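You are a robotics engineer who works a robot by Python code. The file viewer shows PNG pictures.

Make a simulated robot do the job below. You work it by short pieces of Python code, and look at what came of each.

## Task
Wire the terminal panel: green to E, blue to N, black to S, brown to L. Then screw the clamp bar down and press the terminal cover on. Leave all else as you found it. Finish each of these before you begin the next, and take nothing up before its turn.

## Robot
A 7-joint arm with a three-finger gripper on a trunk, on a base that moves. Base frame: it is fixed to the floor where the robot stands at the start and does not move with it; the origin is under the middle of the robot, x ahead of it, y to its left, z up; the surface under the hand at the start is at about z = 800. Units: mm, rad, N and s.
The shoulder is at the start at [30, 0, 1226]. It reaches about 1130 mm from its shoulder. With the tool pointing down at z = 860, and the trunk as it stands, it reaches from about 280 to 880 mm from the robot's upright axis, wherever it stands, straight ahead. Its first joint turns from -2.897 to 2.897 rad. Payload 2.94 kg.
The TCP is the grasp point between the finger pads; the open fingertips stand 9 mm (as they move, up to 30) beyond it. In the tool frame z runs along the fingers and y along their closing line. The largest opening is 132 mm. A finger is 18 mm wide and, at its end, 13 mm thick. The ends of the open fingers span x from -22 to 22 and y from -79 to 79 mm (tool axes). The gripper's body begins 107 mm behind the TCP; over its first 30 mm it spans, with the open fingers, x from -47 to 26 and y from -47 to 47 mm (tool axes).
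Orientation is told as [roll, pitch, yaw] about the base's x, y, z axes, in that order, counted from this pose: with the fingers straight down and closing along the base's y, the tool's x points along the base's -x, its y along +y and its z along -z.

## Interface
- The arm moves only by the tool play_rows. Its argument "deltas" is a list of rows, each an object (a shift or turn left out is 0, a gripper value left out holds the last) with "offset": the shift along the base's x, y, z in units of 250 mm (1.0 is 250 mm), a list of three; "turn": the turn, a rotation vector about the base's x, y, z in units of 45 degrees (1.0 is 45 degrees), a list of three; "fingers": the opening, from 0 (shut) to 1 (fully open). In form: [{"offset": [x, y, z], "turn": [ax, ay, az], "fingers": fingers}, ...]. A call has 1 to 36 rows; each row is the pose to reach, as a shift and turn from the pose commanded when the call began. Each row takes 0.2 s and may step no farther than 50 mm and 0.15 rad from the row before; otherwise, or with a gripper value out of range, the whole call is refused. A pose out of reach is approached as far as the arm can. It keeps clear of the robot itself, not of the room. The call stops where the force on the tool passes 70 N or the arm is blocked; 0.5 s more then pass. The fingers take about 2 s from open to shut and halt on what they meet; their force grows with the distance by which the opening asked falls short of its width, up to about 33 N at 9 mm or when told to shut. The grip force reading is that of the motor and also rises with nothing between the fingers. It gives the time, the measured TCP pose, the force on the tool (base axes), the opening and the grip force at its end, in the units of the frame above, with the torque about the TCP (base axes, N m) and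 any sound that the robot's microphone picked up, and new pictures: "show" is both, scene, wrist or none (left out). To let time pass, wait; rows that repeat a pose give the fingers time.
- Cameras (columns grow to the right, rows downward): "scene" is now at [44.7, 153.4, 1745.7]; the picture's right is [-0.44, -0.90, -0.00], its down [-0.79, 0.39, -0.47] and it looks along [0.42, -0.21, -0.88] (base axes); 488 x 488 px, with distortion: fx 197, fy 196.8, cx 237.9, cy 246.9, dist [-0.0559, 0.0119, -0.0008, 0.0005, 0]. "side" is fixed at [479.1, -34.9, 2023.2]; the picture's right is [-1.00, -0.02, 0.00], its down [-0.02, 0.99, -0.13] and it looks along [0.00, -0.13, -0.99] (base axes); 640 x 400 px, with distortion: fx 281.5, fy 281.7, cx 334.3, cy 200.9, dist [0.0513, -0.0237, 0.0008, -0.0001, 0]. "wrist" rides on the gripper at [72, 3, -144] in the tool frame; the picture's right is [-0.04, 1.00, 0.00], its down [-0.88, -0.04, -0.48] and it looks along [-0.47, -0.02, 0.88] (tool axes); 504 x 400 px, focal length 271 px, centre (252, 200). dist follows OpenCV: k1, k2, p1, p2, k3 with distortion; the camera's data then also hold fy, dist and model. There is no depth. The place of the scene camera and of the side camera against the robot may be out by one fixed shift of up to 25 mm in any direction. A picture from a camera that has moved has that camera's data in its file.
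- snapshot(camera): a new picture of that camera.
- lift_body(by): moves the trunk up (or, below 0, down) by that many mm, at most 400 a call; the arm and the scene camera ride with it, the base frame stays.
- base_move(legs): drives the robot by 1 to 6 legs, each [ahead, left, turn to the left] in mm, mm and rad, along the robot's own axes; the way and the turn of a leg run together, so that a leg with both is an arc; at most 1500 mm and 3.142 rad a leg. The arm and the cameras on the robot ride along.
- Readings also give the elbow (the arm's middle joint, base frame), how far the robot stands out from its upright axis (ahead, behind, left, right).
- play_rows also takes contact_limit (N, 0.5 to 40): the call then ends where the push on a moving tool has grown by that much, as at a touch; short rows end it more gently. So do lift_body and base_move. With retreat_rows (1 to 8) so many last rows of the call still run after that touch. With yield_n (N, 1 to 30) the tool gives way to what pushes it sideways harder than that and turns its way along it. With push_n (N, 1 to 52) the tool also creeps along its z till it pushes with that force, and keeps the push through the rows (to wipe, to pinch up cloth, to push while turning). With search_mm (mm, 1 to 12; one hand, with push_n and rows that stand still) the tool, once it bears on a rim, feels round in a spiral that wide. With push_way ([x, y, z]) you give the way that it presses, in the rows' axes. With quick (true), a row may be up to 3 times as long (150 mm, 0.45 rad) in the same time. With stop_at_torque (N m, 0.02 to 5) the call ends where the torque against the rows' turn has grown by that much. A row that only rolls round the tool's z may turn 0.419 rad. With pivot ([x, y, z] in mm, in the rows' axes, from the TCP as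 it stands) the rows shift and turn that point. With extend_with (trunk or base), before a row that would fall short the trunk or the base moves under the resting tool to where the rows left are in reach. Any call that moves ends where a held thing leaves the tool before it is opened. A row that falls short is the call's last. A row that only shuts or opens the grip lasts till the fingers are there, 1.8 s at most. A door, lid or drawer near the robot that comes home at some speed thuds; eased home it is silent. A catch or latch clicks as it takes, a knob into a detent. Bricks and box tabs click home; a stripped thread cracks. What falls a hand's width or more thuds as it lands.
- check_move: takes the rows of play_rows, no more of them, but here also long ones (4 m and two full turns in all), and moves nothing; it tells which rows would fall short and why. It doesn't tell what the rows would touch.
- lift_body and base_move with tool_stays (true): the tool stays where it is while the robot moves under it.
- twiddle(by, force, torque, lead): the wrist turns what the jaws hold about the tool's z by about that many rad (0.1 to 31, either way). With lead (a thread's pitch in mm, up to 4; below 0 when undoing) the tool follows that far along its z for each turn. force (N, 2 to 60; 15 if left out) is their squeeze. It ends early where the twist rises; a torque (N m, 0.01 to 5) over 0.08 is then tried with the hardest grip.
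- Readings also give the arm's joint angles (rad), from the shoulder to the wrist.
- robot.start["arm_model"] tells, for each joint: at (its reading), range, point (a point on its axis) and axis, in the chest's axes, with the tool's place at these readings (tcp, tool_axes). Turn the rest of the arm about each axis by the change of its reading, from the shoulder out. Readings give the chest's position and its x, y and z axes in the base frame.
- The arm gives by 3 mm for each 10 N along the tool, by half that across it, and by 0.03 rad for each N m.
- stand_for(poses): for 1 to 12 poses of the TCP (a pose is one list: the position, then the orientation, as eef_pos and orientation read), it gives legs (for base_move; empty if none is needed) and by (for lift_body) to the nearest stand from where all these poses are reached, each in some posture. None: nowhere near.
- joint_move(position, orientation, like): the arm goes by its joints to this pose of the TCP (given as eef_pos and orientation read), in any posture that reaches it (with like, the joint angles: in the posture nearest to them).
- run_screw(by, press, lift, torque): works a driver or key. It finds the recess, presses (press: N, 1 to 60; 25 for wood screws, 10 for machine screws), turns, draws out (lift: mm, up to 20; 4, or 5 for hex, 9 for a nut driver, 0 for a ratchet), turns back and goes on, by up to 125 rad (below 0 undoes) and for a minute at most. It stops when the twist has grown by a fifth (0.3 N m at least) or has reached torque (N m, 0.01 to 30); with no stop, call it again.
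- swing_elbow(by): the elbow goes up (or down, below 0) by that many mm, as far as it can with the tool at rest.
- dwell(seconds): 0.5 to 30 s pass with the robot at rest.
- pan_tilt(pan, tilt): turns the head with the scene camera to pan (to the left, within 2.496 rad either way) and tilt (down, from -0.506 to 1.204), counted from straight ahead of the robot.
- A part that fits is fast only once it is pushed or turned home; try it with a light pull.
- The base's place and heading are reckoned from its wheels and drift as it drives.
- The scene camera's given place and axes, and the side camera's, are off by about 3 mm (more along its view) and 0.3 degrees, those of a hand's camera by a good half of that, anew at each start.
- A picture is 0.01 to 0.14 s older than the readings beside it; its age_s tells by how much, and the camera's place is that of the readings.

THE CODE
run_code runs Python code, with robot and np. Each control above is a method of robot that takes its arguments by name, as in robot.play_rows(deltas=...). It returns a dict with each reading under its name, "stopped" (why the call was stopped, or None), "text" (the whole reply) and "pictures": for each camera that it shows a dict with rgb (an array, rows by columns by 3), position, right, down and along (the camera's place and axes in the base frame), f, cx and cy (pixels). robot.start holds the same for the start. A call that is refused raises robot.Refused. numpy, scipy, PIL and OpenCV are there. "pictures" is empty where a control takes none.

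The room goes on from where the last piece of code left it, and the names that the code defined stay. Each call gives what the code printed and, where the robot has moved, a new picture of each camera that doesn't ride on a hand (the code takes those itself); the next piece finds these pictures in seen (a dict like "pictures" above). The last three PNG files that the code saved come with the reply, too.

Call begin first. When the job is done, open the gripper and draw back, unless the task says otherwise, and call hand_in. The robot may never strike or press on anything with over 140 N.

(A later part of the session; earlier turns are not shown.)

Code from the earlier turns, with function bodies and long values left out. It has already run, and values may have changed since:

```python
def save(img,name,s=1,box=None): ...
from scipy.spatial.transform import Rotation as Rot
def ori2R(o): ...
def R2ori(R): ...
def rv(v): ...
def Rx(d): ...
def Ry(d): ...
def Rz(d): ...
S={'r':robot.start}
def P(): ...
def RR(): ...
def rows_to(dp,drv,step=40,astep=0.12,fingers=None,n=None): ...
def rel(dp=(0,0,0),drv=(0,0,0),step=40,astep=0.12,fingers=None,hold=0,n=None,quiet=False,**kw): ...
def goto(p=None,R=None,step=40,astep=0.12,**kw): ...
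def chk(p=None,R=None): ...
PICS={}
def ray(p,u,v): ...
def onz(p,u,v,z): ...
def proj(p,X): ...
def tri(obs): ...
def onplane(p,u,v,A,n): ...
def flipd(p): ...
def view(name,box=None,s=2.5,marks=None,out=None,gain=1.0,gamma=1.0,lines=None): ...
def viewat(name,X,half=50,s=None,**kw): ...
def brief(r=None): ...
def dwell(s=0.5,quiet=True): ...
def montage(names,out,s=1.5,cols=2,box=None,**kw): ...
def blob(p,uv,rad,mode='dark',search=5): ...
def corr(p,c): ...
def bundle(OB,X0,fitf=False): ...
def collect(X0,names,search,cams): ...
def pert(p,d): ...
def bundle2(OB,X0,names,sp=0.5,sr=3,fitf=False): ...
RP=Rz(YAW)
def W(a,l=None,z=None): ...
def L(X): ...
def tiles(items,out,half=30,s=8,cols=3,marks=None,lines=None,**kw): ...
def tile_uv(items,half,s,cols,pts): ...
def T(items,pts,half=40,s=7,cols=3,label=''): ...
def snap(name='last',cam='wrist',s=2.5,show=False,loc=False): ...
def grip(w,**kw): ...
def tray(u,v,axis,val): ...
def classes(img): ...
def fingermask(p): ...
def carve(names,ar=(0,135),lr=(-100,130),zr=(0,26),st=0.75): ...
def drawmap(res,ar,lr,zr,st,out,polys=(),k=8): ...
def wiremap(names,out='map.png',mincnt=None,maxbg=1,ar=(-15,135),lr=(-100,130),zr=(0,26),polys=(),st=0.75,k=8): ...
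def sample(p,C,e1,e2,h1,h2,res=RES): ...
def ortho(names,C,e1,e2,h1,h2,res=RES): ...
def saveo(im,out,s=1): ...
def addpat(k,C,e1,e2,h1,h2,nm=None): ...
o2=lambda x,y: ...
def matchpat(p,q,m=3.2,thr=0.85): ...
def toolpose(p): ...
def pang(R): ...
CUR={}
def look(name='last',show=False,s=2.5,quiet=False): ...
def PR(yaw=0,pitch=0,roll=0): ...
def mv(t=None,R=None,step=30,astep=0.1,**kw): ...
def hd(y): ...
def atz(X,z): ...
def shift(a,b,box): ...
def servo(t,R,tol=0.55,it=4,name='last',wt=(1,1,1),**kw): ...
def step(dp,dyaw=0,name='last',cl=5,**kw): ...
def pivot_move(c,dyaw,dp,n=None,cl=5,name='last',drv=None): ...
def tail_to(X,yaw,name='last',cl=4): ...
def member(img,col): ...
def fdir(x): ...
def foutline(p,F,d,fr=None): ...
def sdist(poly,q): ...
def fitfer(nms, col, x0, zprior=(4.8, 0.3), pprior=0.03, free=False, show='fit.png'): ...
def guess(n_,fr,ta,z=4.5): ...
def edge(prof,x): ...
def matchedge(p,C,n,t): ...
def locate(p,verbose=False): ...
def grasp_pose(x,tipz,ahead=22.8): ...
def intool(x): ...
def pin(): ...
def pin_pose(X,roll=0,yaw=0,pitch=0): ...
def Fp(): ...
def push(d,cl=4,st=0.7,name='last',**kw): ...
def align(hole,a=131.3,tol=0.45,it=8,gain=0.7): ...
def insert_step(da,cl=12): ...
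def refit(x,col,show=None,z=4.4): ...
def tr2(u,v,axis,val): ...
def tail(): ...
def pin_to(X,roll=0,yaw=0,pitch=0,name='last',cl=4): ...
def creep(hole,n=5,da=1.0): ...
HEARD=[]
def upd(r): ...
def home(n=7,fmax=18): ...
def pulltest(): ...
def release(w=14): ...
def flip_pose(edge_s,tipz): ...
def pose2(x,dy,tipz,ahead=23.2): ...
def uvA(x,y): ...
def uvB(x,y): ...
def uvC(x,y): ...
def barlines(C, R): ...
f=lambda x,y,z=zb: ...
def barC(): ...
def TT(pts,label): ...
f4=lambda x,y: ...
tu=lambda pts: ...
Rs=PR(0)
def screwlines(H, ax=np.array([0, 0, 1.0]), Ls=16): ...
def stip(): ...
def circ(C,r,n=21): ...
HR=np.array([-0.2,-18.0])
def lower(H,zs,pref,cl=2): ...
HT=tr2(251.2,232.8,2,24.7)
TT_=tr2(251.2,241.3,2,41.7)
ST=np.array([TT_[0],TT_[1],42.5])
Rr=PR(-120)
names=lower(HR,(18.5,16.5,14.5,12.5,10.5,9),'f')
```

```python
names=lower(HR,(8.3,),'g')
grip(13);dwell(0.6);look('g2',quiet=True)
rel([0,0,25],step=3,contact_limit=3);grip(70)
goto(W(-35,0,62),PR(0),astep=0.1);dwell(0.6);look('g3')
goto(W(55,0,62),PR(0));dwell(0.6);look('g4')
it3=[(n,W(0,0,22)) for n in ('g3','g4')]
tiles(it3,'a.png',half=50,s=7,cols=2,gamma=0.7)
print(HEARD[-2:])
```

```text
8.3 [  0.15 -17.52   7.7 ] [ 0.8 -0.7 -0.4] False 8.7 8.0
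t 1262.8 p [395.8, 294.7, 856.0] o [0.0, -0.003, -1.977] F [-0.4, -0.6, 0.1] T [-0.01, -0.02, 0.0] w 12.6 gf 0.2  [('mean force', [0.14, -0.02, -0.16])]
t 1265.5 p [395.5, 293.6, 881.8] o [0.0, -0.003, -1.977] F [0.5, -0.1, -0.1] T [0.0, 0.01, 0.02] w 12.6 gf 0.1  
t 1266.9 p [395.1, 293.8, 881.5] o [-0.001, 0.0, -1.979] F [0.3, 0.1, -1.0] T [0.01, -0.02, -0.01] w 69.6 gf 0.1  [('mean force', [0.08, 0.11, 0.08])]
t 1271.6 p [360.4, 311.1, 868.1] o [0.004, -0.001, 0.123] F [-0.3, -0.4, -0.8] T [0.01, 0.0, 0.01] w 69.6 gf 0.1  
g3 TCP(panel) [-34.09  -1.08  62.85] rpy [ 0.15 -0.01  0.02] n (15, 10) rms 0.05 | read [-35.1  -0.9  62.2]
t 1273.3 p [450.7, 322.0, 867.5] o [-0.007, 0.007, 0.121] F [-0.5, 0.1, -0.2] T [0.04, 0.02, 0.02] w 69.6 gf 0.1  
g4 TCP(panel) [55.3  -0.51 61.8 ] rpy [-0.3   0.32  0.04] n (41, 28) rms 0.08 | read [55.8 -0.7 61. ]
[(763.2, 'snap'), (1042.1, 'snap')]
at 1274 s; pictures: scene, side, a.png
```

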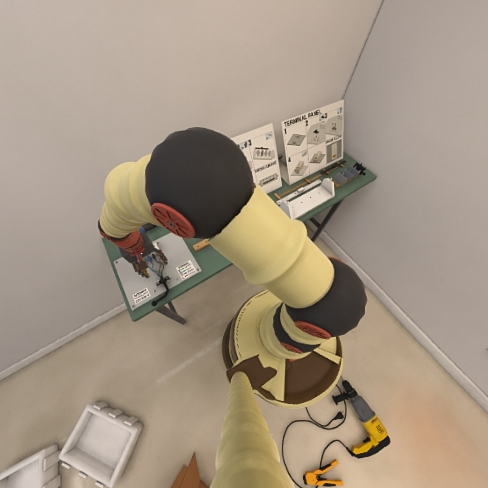

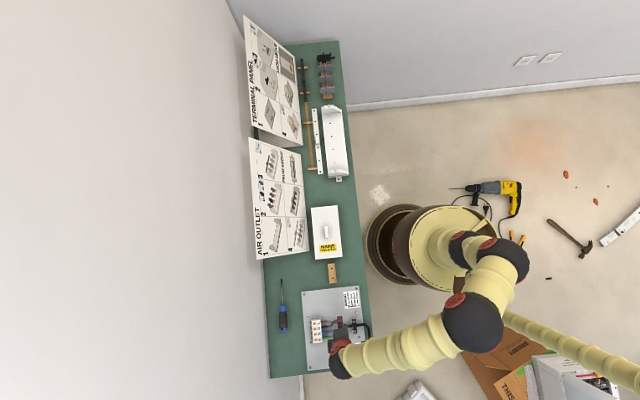

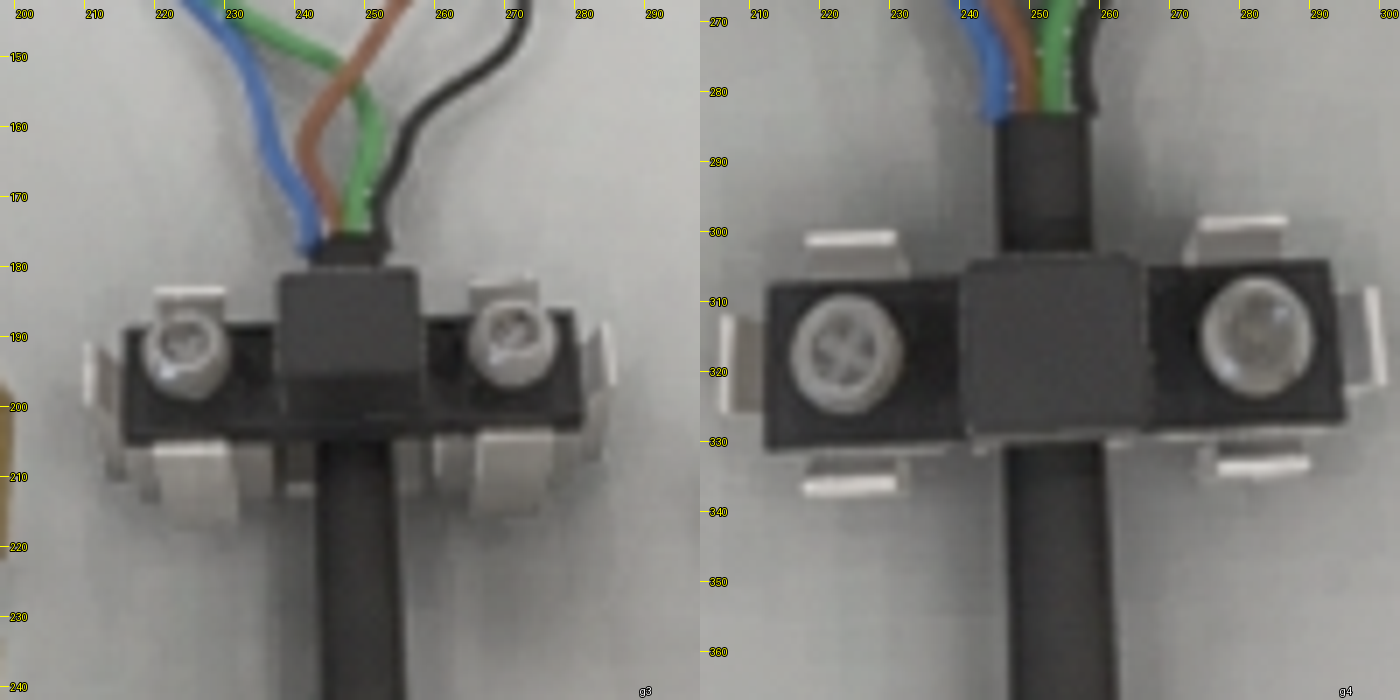

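```python
it3=[(n,W(0,0,22)) for n in ('g3','g4')]
SL=T(it3,[(186,354),(846,353)],half=50,s=7,cols=2,label='left head');SR=T(it3,[(512,343),(1257,336)],half=50,s=7,cols=2,label='right head')
goto(W(120,0,110),PR(0));grip(132)
goto([660,290,890],PR(0));dwell(0.6);look('k1',show=True)
goto([600,290,890],PR(0));dwell(0.6);look('k2')
print(robot.start['arm_model'])
```

```text
left head [ 0.3 18.2 22.8] [[0.0, -0.0], [-0.0, -0.0]]
right head [  0.2 -18.   22.7] [[0.1, -0.0], [-0.1, -0.0]]
t 1275.0 p [515.3, 332.6, 917.4] o [0.006, -0.003, 0.112] F [0.3, -0.8, 0.6] T [-0.01, 0.01, 0.02] w 69.6 gf 0.1  
t 1276.2 p [515.0, 332.6, 917.1] o [0.003, -0.002, 0.114] F [0.7, -0.6, -0.6] T [-0.01, -0.01, -0.01] w 132.0 gf 0.0  [('mean force', [-0.22, 0.02, 0.1])]
t 1277.8 p [659.5, 288.3, 887.6] o [-0.002, 0.002, 0.119] F [0.3, -0.1, 0.0] T [0.01, 0.01, 0.01] w 132.0 gf 0.1  
k1 TCP(panel) [257.82 -60.03  80.33] rpy [-0.21  0.11  0.06] n (1, 9) rms 0.18 | read [258.4 -58.8  81.5]
t 1280.0 p [599.6, 292.1, 889.9] o [-0.002, 0.001, 0.119] F [0.2, -0.2, -1.6] T [0.0, -0.02, -0.01] w 132.0 gf 0.2  
k2 TCP(panel) [198.51 -48.83  85.  ] rpy [-0.16  0.06  0.08] n (10, 12) rms 0.36 | read [199.7 -48.2  83.8]
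{'at': [0.77213, 0.25011, 0.42062, 1.83469, 0.00262, 0.6339, -0.77423], 'range': [[-2.86234, 2.86234], [-1.46608, 2.05949], [-0.45379, 1.65806], [0.03491, 2.56563], [-2.86234, 2.86234], [-2.00713, 2.00713], [-3.00197, 3.00197]], 'point': [[26.5, 1.9, -176.8], [26.0, 2.2, 1.2], [64.9, -36.1, 218.0], [187.3, -155.5, 367.9], [267.8, -233.7, 286.8], [388.0, -350.4, 61.6], [388.4, -350.6, -8.4]], 'axis': [[0.0033, -0.0018, -1.0], [0.6976, 0.7165, 0.001], [0.6976, 0.7165, 0.001], [0.6976, 0.7165, 0.001], [0.4284, -0.4159, -0.8022], [0.6991, 0.7151, 0.0026], [0.006, -0.0023, -1.0]], 'slides': [False, False, False, False, False, False, False], 'tcp': [389.6, -351.0, -206.4], 'tool_axes': [[-1.0, -0.0002, -0.006], [-0.0001, 1.0, -0.0023], [0.006, -0.0023, -1.0]]}
at 1281 s; pictures: scene, side, k1.png
```

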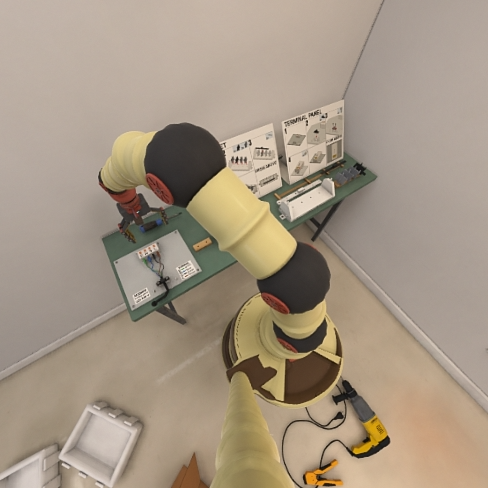

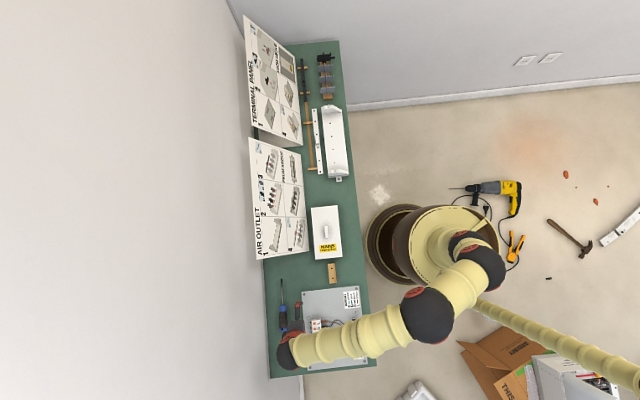

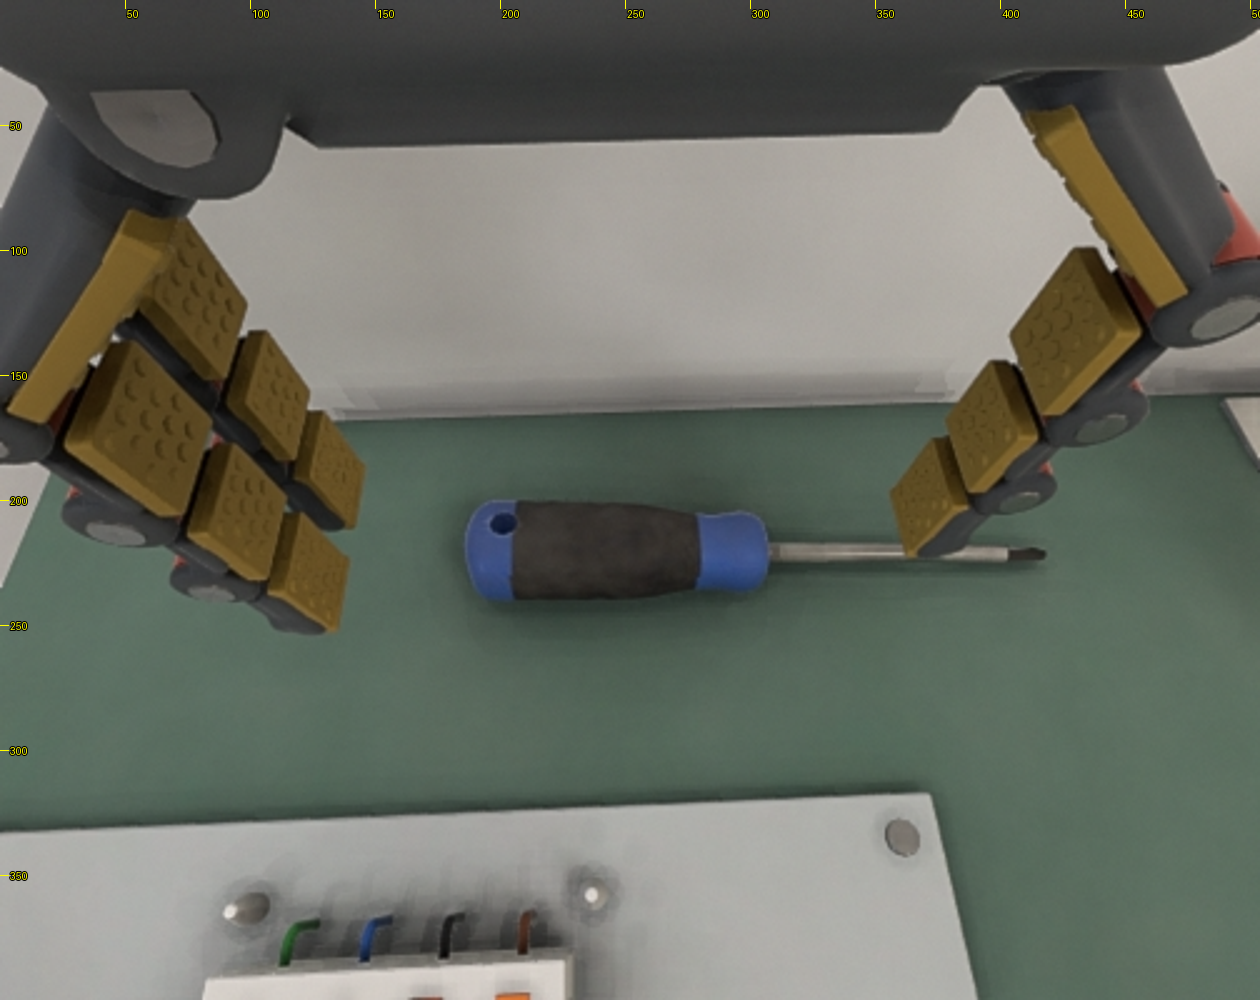

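```python
view('k1',(175,185,430,255),5.5,gamma=0.6,out='a.png')
viewat('k2',[690,250,816],(125,35),s=5.5,gamma=0.6,out='b.png')
viewat('b8',[690,300,816],(60,40),s=5.5,gamma=0.6,out='c.png') if False else None
viewat('s13',[683,349,816],(40,40),s=10,gamma=0.6,out='c.png')
```

```text
k2 box (175, 127, 425, 197) s 5.5
s13 box (456, 84, 536, 164) s 10
at 1281 s; pictures: a.png, b.png, c.png
```

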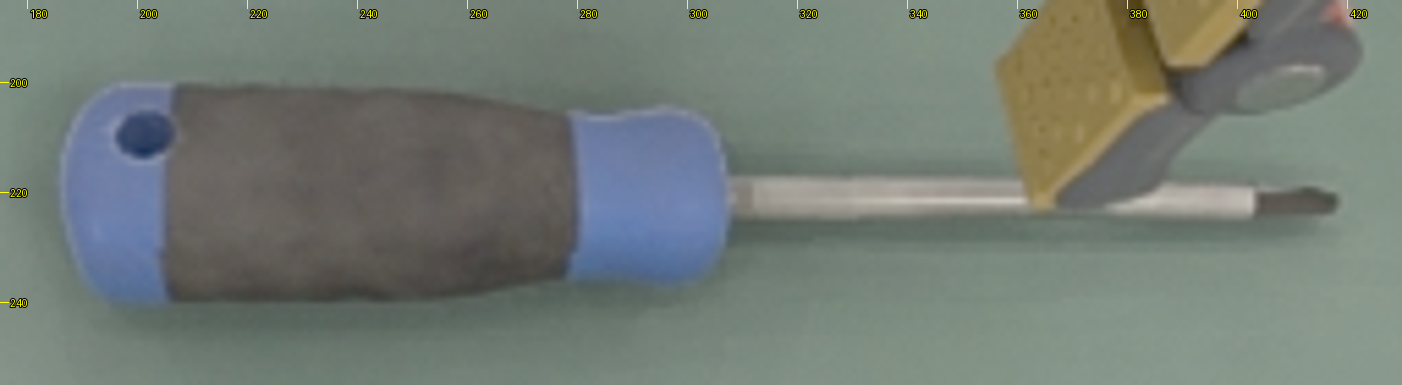

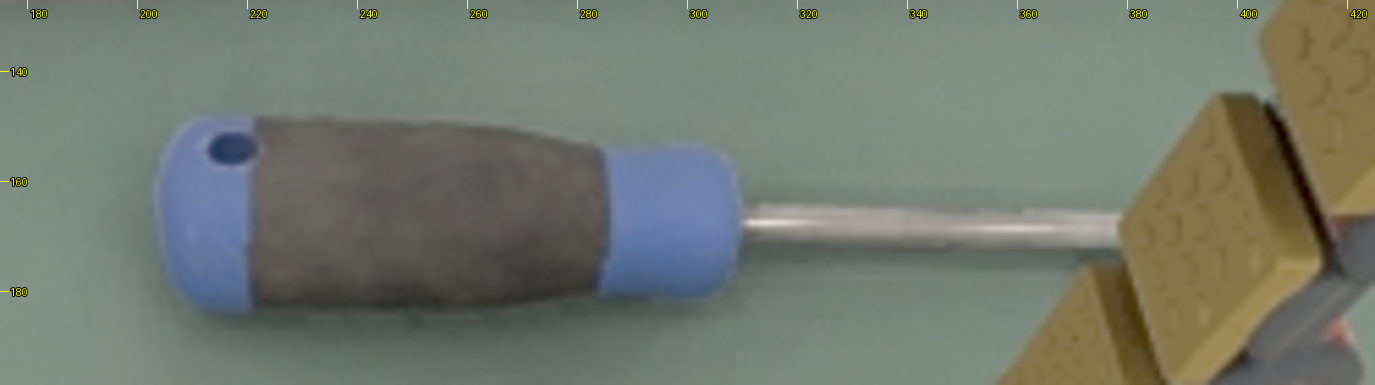

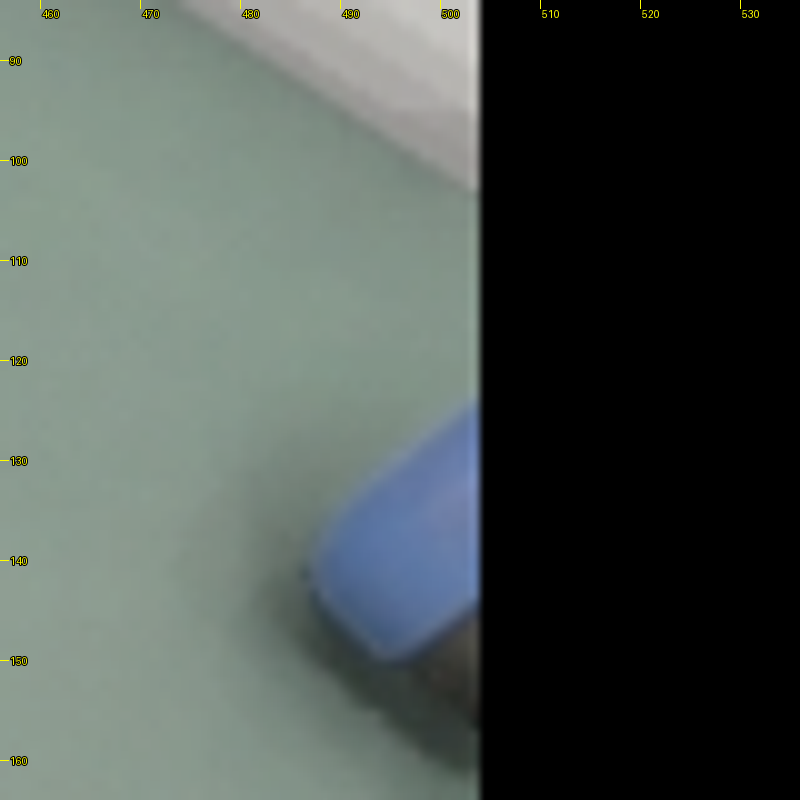

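```python
DR,res=tri([('k1',186,219.7),('k2',203,165.6)]);print('rear',DR,res)
DF,res=tri([('k1',307,220.8),('k2',310,167.3)]);print('front',DF,res)
DT,res=tri([('k1',418.3,221.8),('b2',255.5,153),('s4',258.5,162),('s1',261.5,72.5),('b1',260.8,117.3)]);print('tip',DT,res)
for n_,w in (('k1',39.7),('k2',34.7)):
    p=PICS[n_];X=DR+(DF-DR)*0.25;dep=(X-p['position'])@p['along'];u,v=proj(p,X);print(n_,w*dep/p['f']*np.cos(np.arctan((v-p['cy'])/p['f'])))
print(np.linalg.norm(DT-DR),np.linalg.norm(DF-DR),np.degrees(np.arctan2(*(DT-DR)[[1,0]])))
grip(70)
Rk=PR(-90,-25)
chk([675,400,890],Rk)
```

```text
rear [678.2 344.2 816.6] [[-0.2, -0.1], [0.2, 0.0]]
front [686.7 240.3 813.6] [[0.4, 0.0], [-0.3, -0.0]]
tip [696.4 140.6 806.5] [[-0.4, 0.5], [0.1, -0.1], [-0.1, -0.2], [0.3, 0.6], [-0.2, -0.6]]
k1 33.86394751278059
k2 33.58809136638327
204.66120785336923 104.29026800234044 -84.89185220799321
t 1282.0 p [599.4, 291.7, 889.5] o [0.0, 0.002, 0.119] F [0.4, -0.3, 0.5] T [0.03, -0.03, 0.0] w 70.8 gf 0.1  [('mean force', [-0.14, -0.15, 0.14])]
every row is in reach
at 1282 s; pictures: scene, side
```

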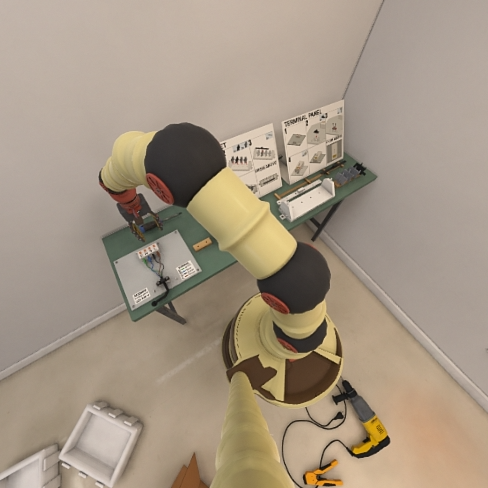

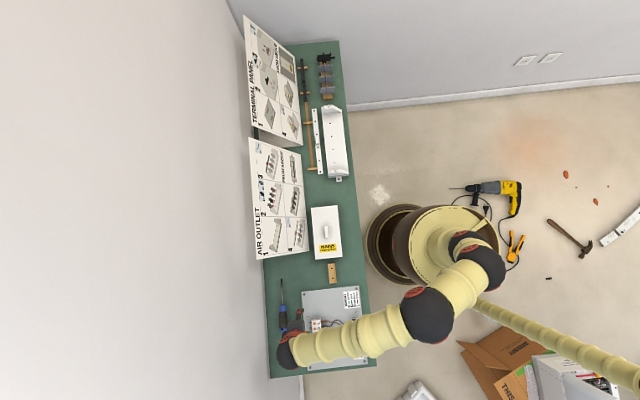

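```python
p=PICS['k1']
for u,v in ((150,167),(250,163.7),(340,161)): print('back edge',L(onz(p,u,v,800)).round(1))
print('left edge',L(onz(p,0,234,800)).round(1),L(onz(p,18,192,800)).round(1))
p=PICS['v3']
for u,v in ((20,388),(250,375.5),(480,364.5)): print('front edge',L(onz(p,u,v,800)).round(1))
p=PICS['s3']
for u,v in ((20,360),(250,348),(490,337)): print('front edge',L(onz(p,u,v,800)).round(1))
print('driver',L(DR).round(1),L(DF).round(1),L(DT).round(1))
p=PICS['t6']
print('cover near-left bottom corner',L(onz(p,323,315.5,800)).round(1),'right',L(onz(p,500,311.5,800)).round(1))
p=PICS['b2'];print('cover far-left bottom corner',L(onz(p,364.5,290,800)).round(1))
view('s3',s=2,out='a.png');view('k1',(0,100,504,260),s=2.6,out='b.png',gamma=1.5)
```

```text
back edge [351.9  39.5  -6.1]
back edge [352.3 -62.8  -6.1]
back edge [ 352.3 -156.3   -6.1]
left edge [283.7 162.8  -6.1] [327.  162.8  -6.1]
front edge [-71.4 143.4  -6.1]
front edge [-71.    2.4  -6.1]
front edge [ -71.4 -144.1   -6.1]
front edge [-71.4 -30.4  -6.1]
front edge [ -71.  -182.    -6.1]
front edge [ -71.4 -345.8   -6.1]
driver [283.9  -5.6  10.5] [ 280.1 -109.8    7.5] [ 277.9 -209.9    0.4]
cover near-left bottom corner [  20.7 -275.7   -6.1] right [  18.3 -396.4   -6.1]
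cover far-left bottom corner [ 129.1 -275.2   -6.1]
at 1282 s; pictures: a.png, b.png
```

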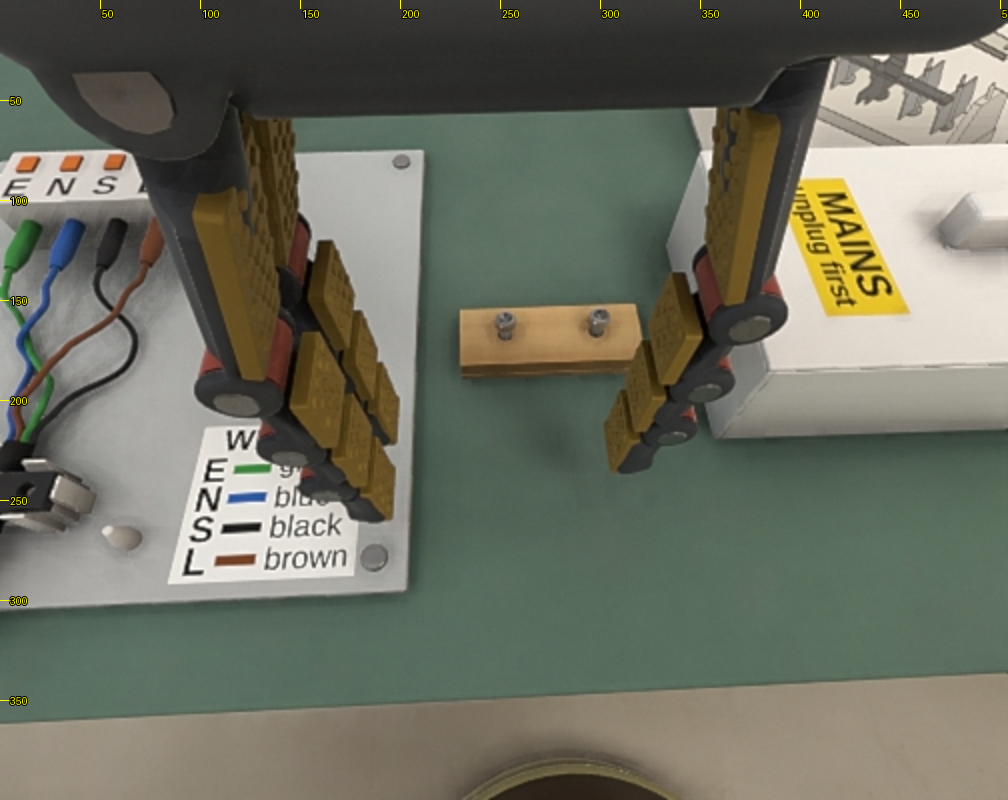

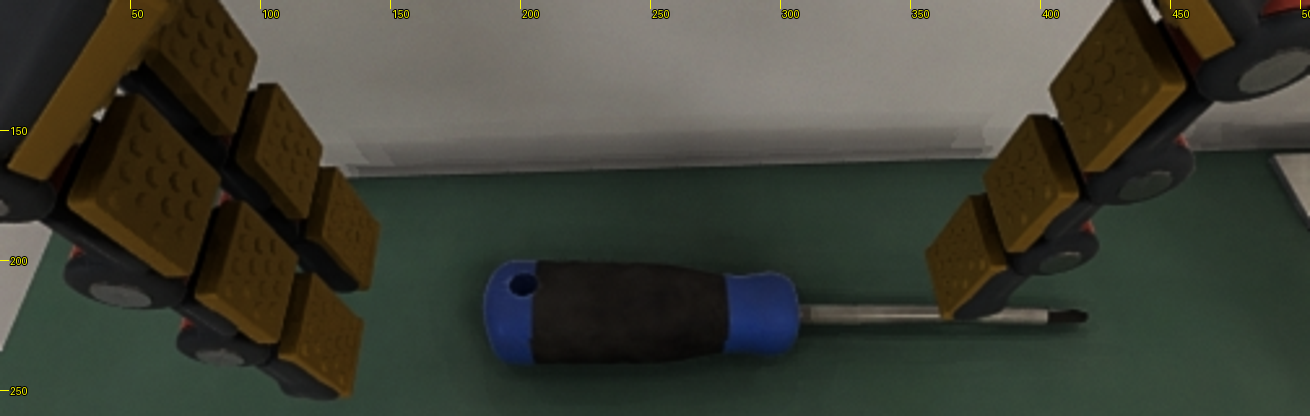

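```python
p=PICS['v1'];print('wall/floor',L(onz(p,10,265,0)).round(0),L(onz(p,55,263,0)).round(0))
psi=-48;dD=RP@np.array([np.cos(np.radians(psi)),np.sin(np.radians(psi)),0])
E0=W(-71.3,-138,-6.1+17)
Rv1=PR(psi+180);Rh=PR(psi+180,87);print(Rh.round(2),dD)
def chkpath(poses):
    p0,Rc=P(),RR();rows=[]
    for pp,Rq in poses:
        rows.append({'offset':((np.array(pp)-p0)/250).tolist(),'turn':(Rot.from_matrix(Rq@Rc.T).as_rotvec()/(np.pi/4)).tolist()})
    r=robot.check_move(deltas=rows);print(r['text'][:900])
tg=E0+dD*(-12)
chkpath([([600,290,900],PR(60)),([678,300,900],PR(88)),([678,300,836],PR(88)),([678,300,900],PR(88)),(E0+dD*8+[0,0,80],Rv1),(E0+dD*8+[0,0,20],Rv1),(E0+dD*8+[0,0,90],Rv1),
   (tg-dD*40+[0,0,80],PR(psi+180,30)),(tg-dD*70+[0,0,60],PR(psi+180,60)),(tg-dD*80+[0,0,4],Rh),(tg,Rh),(tg+[0,0,100],Rh)])
print(robot.stand_for(poses=[list(tg)+list(R2ori(Rh)),list(tg-dD*80)+list(R2ori(Rh))])['text'])
print(S['r']['trunk travel left (down, up)'],S['r']['stands out'],S['r']['joint angles'])
```

```text
wall/floor [ 344.  919. -806.] [ 345.  749. -806.]
[[ 0.04 -0.66  0.75]
 [-0.03 -0.75 -0.66]
 [ 1.    0.   -0.05]] [ 0.75207738 -0.65907481  0.        ]
would fall short: row 10 (row 10: the arm would meet the robot's body; short by 19.0 mm and 0.175 rad; another posture of the arm reaches the last pose; with extend_with the robot looks for a place from which the rows are in reach)
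legs: [[-75.0, 0.0, 0.0]]
by: 0.0
[-117.0, 423.0] [663.0, 270.0, 352.0, 270.0] [-0.473, 0.365, 0.501, 1.344, 0.002, 0.929, 0.351]
at 1282 s; pictures: scene, side
```

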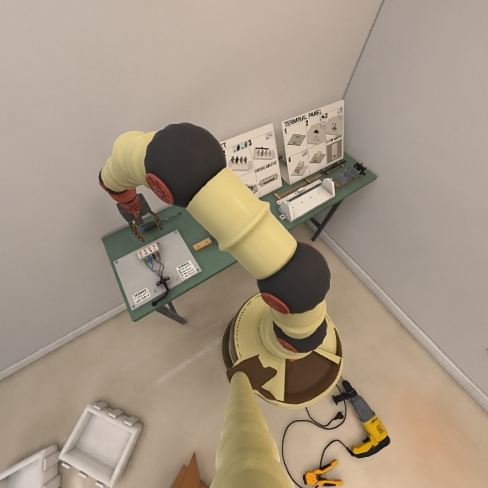

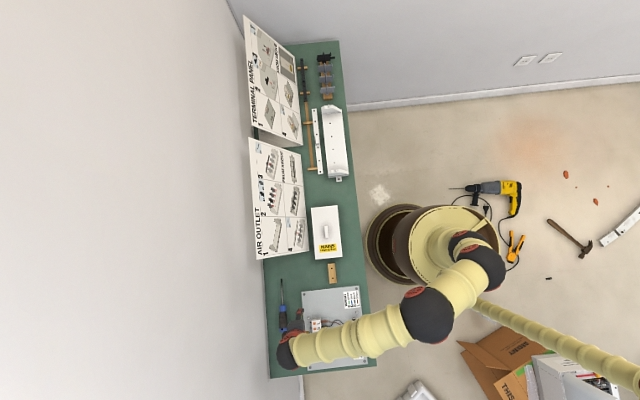

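```python
chkpath([([600,290,900],PR(60)),([678,300,900],PR(88,0,-6)),([678,300,836],PR(88,0,-6)),([678,300,900],PR(88,0,-6)),(E0+dD*8+[0,0,80],Rv1),(E0+dD*8+[0,0,20],Rv1),(E0+dD*8+[0,0,90],Rv1),
   (tg-dD*10+[0,0,80],PR(psi+180,30)),(tg-dD*20+[0,0,70],PR(psi+180,60)),(tg-dD*30+[0,0,60],Rh),(tg-dD*30,Rh),(tg,Rh),(tg+[0,0,100],Rh),(tg+[0,0,160],PR(psi+180,45)),(W(0,-18,220),PR(psi+180,0))])
DRIVER0=(DR.copy(),DT.copy())
ud=(DT-DR)/np.linalg.norm(DT-DR);yd=np.degrees(np.arctan2(ud[1],ud[0]))-6.77;print(yd)
G=DR+ud*48;G[2]=816.3
Rg=PR(yd+180,0,-6)
grip(50)
goto([620,295,900],Rg,astep=0.12)
goto(G-Rg[:,2]*65,Rg,step=5,contact_limit=4);dwell(0.6);look('k3',show=True)
print(S['r']['stands out'],S['r']['joint angles'])
```

```text
every row is in reach
-91.6618522079932
t 1283.7 p [599.5, 291.3, 889.1] o [0.006, -0.002, 0.121] F [-0.3, 0.0, 0.4] T [0.01, 0.0, -0.03] w 50.3 gf 0.0  [('mean force', [0.05, 0.26, -0.02])]
t 1286.6 p [621.3, 295.3, 903.4] o [-0.104, -0.003, 1.659] F [0.2, -0.3, -0.5] T [0.0, -0.02, -0.02] w 50.3 gf 0.1  
t 1289.4 p [675.3, 292.8, 880.3] o [-0.103, -0.003, 1.655] F [0.0, -0.6, -0.5] T [-0.07, 0.0, 0.03] w 50.3 gf 0.0  
k3 TCP(panel) [275.21 -55.19  74.2 ] rpy [-6.100e+00 -6.000e-02  8.802e+01] n (8, 0) rms 0.71 | read [274.8 -56.1  74.2]
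[720.0, 270.0, 352.0, 270.0] [-0.44, 0.489, 0.459, 1.216, -0.045, 0.874, -1.187]
at 1290 s; pictures: scene, side, k3.png
```

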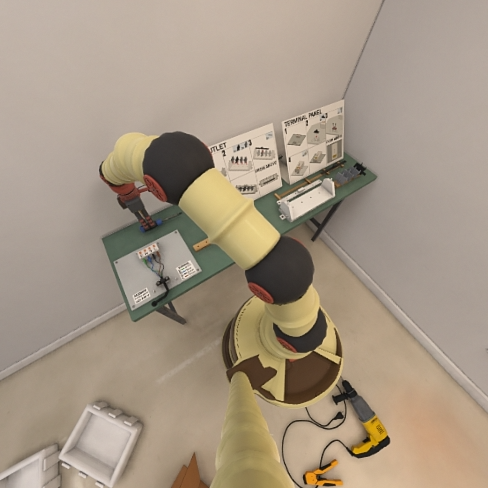

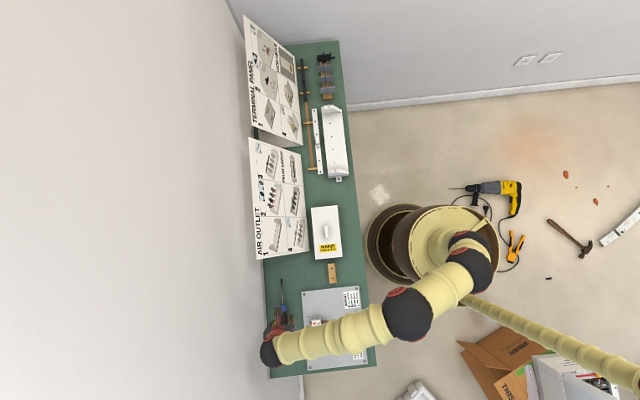

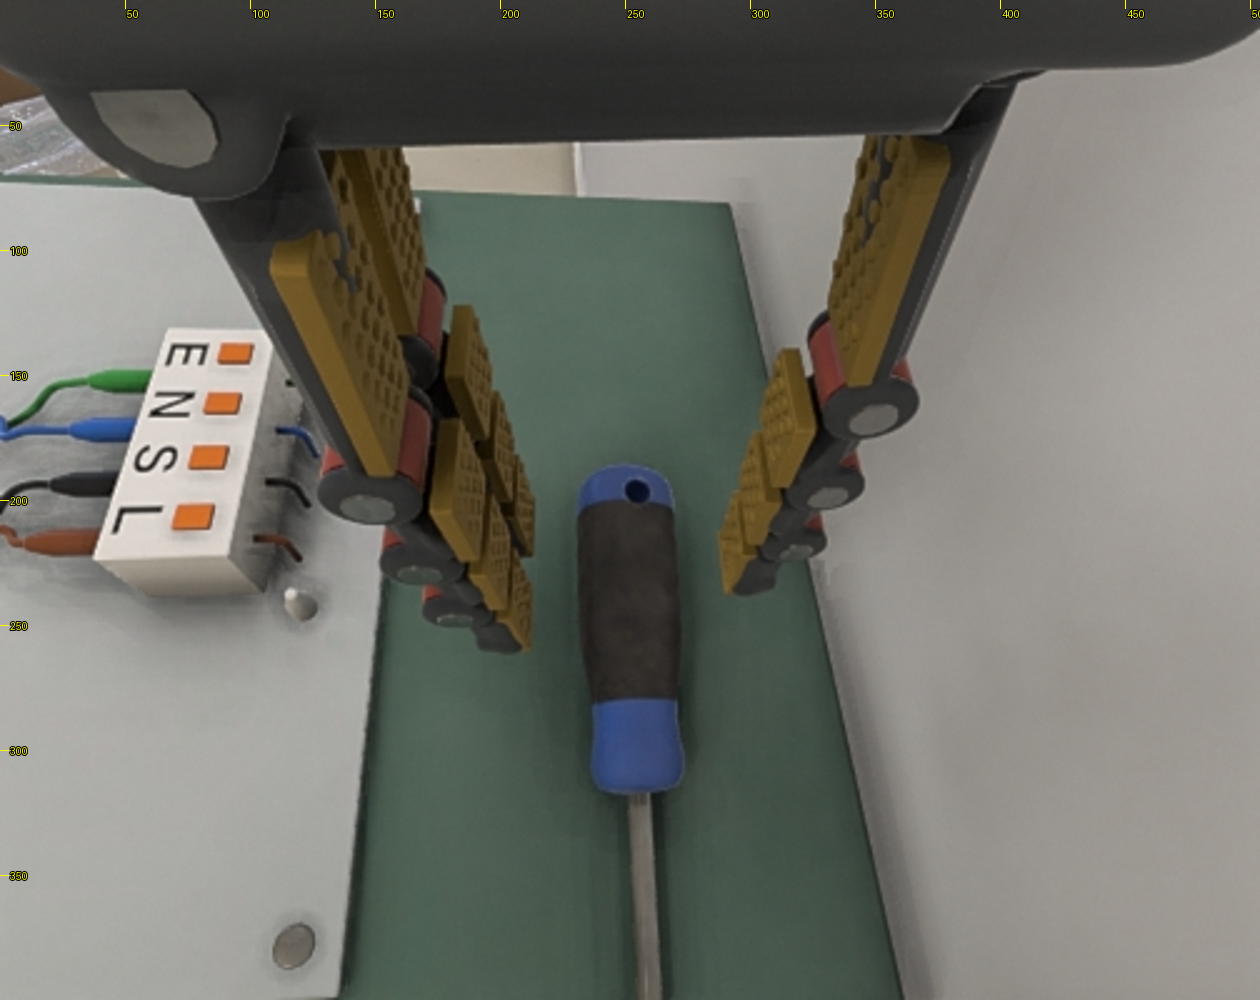

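```python
def drvlines(A,B):
    u=(B-A)/np.linalg.norm(B-A);e=np.cross(u,[0,0,1.]);e/=np.linalg.norm(e)
    return [np.array([A,B]),np.array([A+u*15+e*17,A+u*60+e*17]),np.array([A+u*15-e*17,A+u*60-e*17])]
mv(G-Rg[:,2]*20.5,Rg,step=4,contact_limit=4);dwell(0.6);look('k4')
print((G-CUR['t'])@CUR['R'],S['r']['stands out'])
view('k4',(150,120,360,400),4,out='a.png',gamma=0.7,lines=drvlines(DR,DT))
```

```text
t 1292.7 p [681.1, 297.9, 836.4] o [-0.109, 0.006, 1.664] F [1.0, 0.3, 0.3] T [0.0, 0.0, -0.04] w 50.3 gf 0.1  
k4 TCP(panel) [280.09 -52.36  31.42] rpy [-6.41  0.36 88.46] n (6, 0) rms 0.16 | read [281.5 -51.8  30.1]
[ 0.98095535 -0.03608009 21.35906523] [726.0, 270.0, 357.0, 270.0]
at 1293 s; pictures: scene, side, a.png
```

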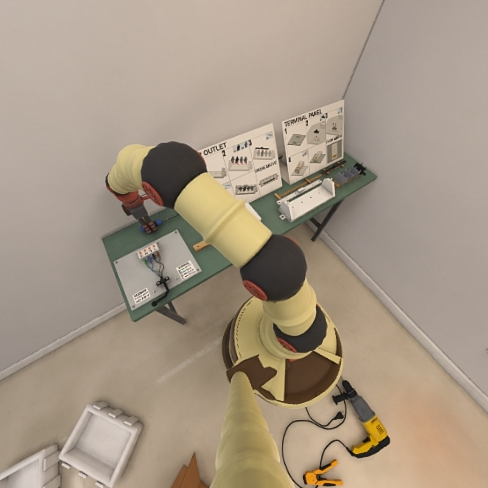

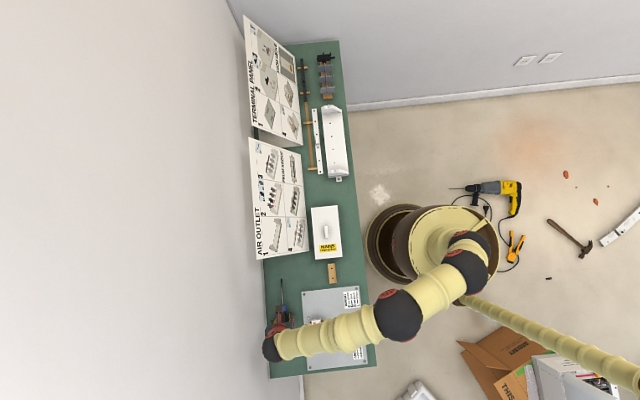

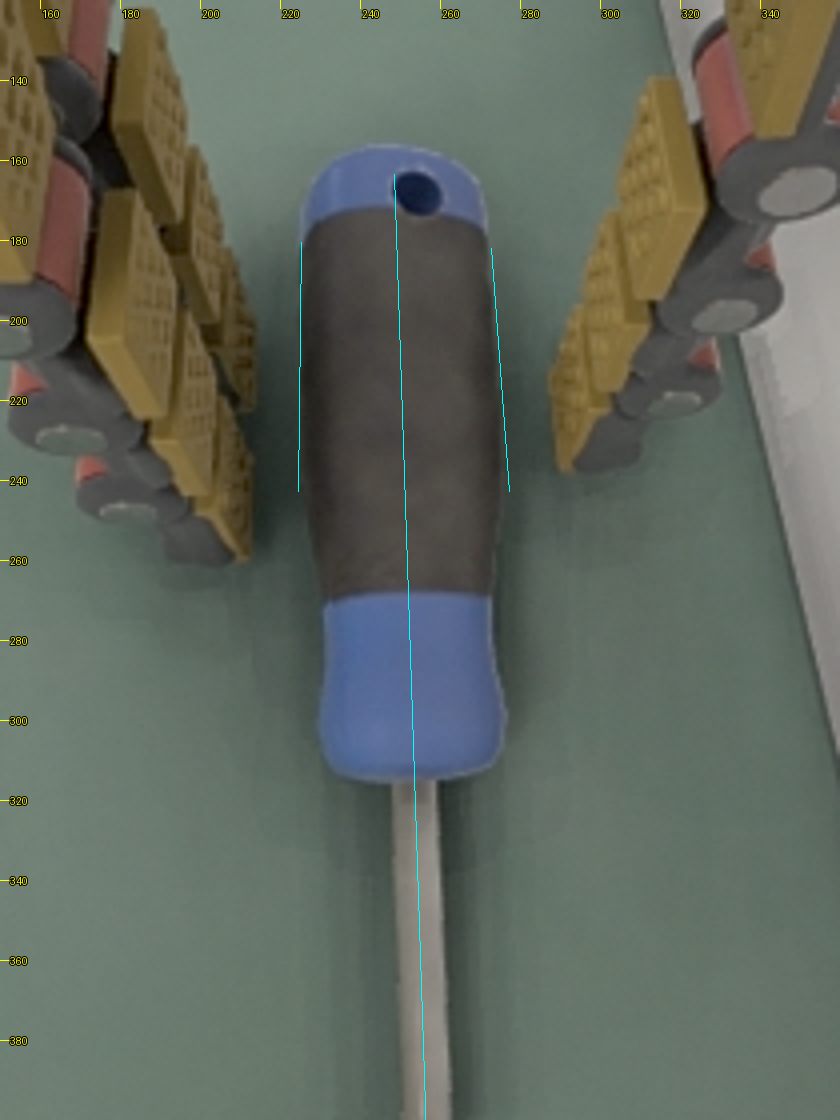

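```python
def weigh(n=24):
    F=[];Tq=[]
    for i in range(n):
        r=upd(robot.dwell(seconds=0.5));F.append(r['mean force']);Tq.append(r['torque'])
    return np.mean(F,0),np.mean(Tq,0),np.std(Tq,0)/np.sqrt(n)
mv(G-Rg[:,2]*19.5,None,step=1,contact_limit=3)
w0=weigh();print(w0)
grip(38);grip(26);dwell(0.5,False);look('k5')
TG=CUR['t'].copy();RG=CUR['R'].copy()
rel([0,0,15],step=3,contact_limit=8)
w1=weigh();print(w1);look('k6')
dF=w1[0]-w0[0];dT=w1[1]-w0[1];print(dF,dT)
montage(['k5','k6'],'a.png',s=3,box=(150,120,360,400),gamma=0.7)
```

```text
t 1294.2 p [682.4, 296.1, 834.3] o [-0.109, 0.006, 1.664] F [-0.5, -0.2, -0.4] T [0.02, -0.01, -0.01] w 50.3 gf 0.0  
(array([-0.04291667,  0.05083333, -0.01708333]), array([-0.00333333, -0.00333333,  0.0025    ]), array([0.00443576, 0.00393818, 0.0041353 ]))
t 1307.5 p [681.8, 296.4, 834.4] o [-0.108, 0.006, 1.664] F [-1.0, -0.6, 0.4] T [-0.01, 0.0, 0.0] w 38.5 gf 0.1  [('mean force', [0.19, 0.17, 0.09])]
t 1308.5 p [681.9, 296.1, 834.4] o [-0.11, 0.007, 1.663] F [0.0, 0.0, 0.9] T [0.06, 0.01, -0.03] w 33.6 gf 22.5  [('mean force', [-0.14, 0.32, 0.02])]
t 1309.0 p [681.7, 296.0, 834.3] o [-0.107, 0.008, 1.663] F [1.0, -0.6, 0.0] T [0.04, 0.0, 0.0] w 33.6 gf 22.2  [('mean force', [-0.01, 0.12, 0.11])]
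k5 TCP(panel) [279.99 -54.14  29.44] rpy [-6.2   0.54 88.49] n (6, 0) rms 0.16 | read [281.7 -53.9  28.2]
t 1310.4 p [680.8, 296.0, 850.1] o [-0.106, 0.005, 1.663] F [-0.2, 0.0, -1.1] T [0.06, -0.02, 0.03] w 33.6 gf 22.3  
(array([-0.0275 , -0.04125, -0.82375]), array([ 0.035     , -0.00375   ,  0.00583333]), array([0.00306186, 0.00367104, 0.00456118]))
k6 TCP(panel) [279.22 -54.56  48.66] rpy [-8.11  0.39 88.49] n (8, 0) rms 0.61 | read [280.7 -53.7  44.4]
[ 0.01541667 -0.09208333 -0.80666667] [ 0.03833333 -0.00041667  0.00333333]
at 1323 s; pictures: scene, side, a.png
```

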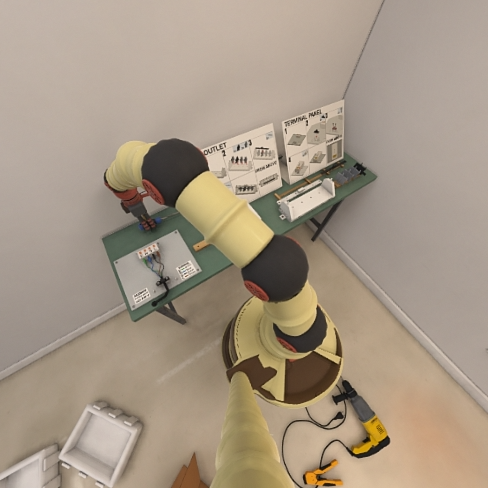

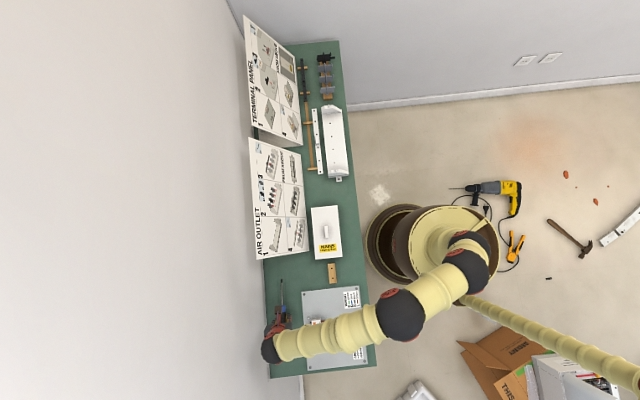

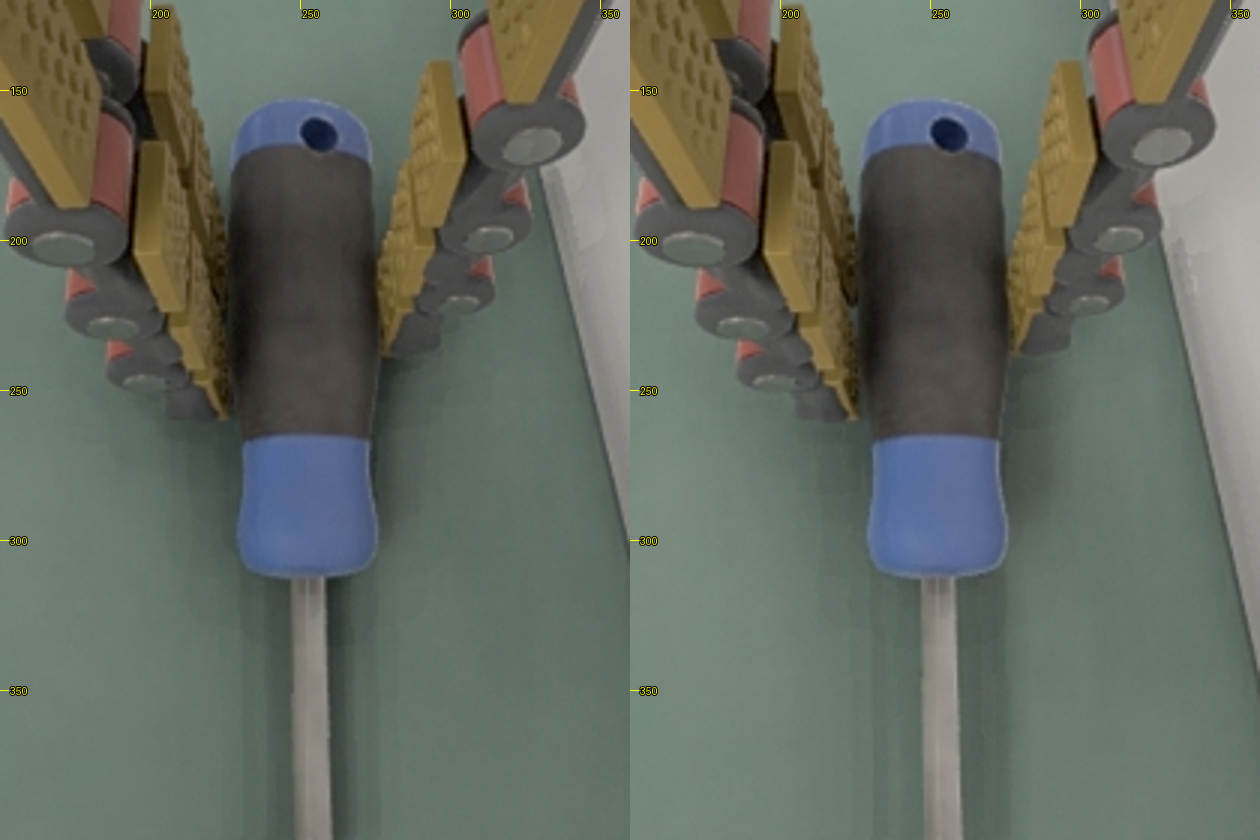

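```python
TG=np.array([681.3,296.0,834.9]);RG=Rg.copy()
DRt=(DR-TG)@RG;DTt=(DT-TG)@RG;print(DRt,DTt)
goto([665,296,915],Rg,step=15)
goto([520,270,915],Rg,step=25)
Rp=PR(psi+180,0,-6)
se=48
E0=W(-71.3,-138,0)
rear=E0-dD*se;rear[2]=DR[2]
TP=rear-Rp@DRt;print(TP,L(TP+Rp@DTt))
goto(TP+[0,0,80],Rp,step=25,astep=0.08)
goto(TP+[0,0,30],Rp,step=8,contact_limit=4);dwell(0.6);look('k7')
view('k7',s=2.5,lines=drvlines(rear,TP+Rp@DTt))
print(S['r']['joint angles'])
```

```text
[-48.28456733   0.71507751  18.32564384] [156.12727185   1.77311795  28.37007293]
t 1324.0 p [663.3, 296.8, 913.2] o [-0.1, 0.0, 1.664] F [-0.8, -0.2, -0.6] T [0.02, -0.01, 0.0] w 33.6 gf 22.4  
t 1325.7 p [523.5, 270.1, 916.3] o [-0.109, -0.008, 1.654] F [0.2, -0.4, -1.4] T [0.02, 0.05, 0.01] w 33.6 gf 21.6  
[340.53795561 169.7763916  834.9       ] [  33.35822793 -254.23819839    0.4       ]
t 1328.2 p [339.5, 169.2, 913.5] o [-0.097, 0.004, 2.425] F [0.6, -0.5, -0.9] T [0.05, 0.02, 0.01] w 33.6 gf 22.1  
t 1330.7 p [338.4, 168.4, 866.1] o [-0.112, -0.002, 2.424] F [-0.1, 0.4, -1.1] T [-0.02, 0.03, -0.02] w 33.6 gf 22.5  
k7 TCP(panel) [ -74.5  -140.07   60.2 ] rpy [ -6.46  -0.14 132.08] n (32, 0) rms 0.05 | read [ -74.4 -140.    59.9]
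[-0.464, -0.326, 0.723, 2.143, 0.096, 0.499, -2.042]
at 1331 s; pictures: scene, side, k7.png
```

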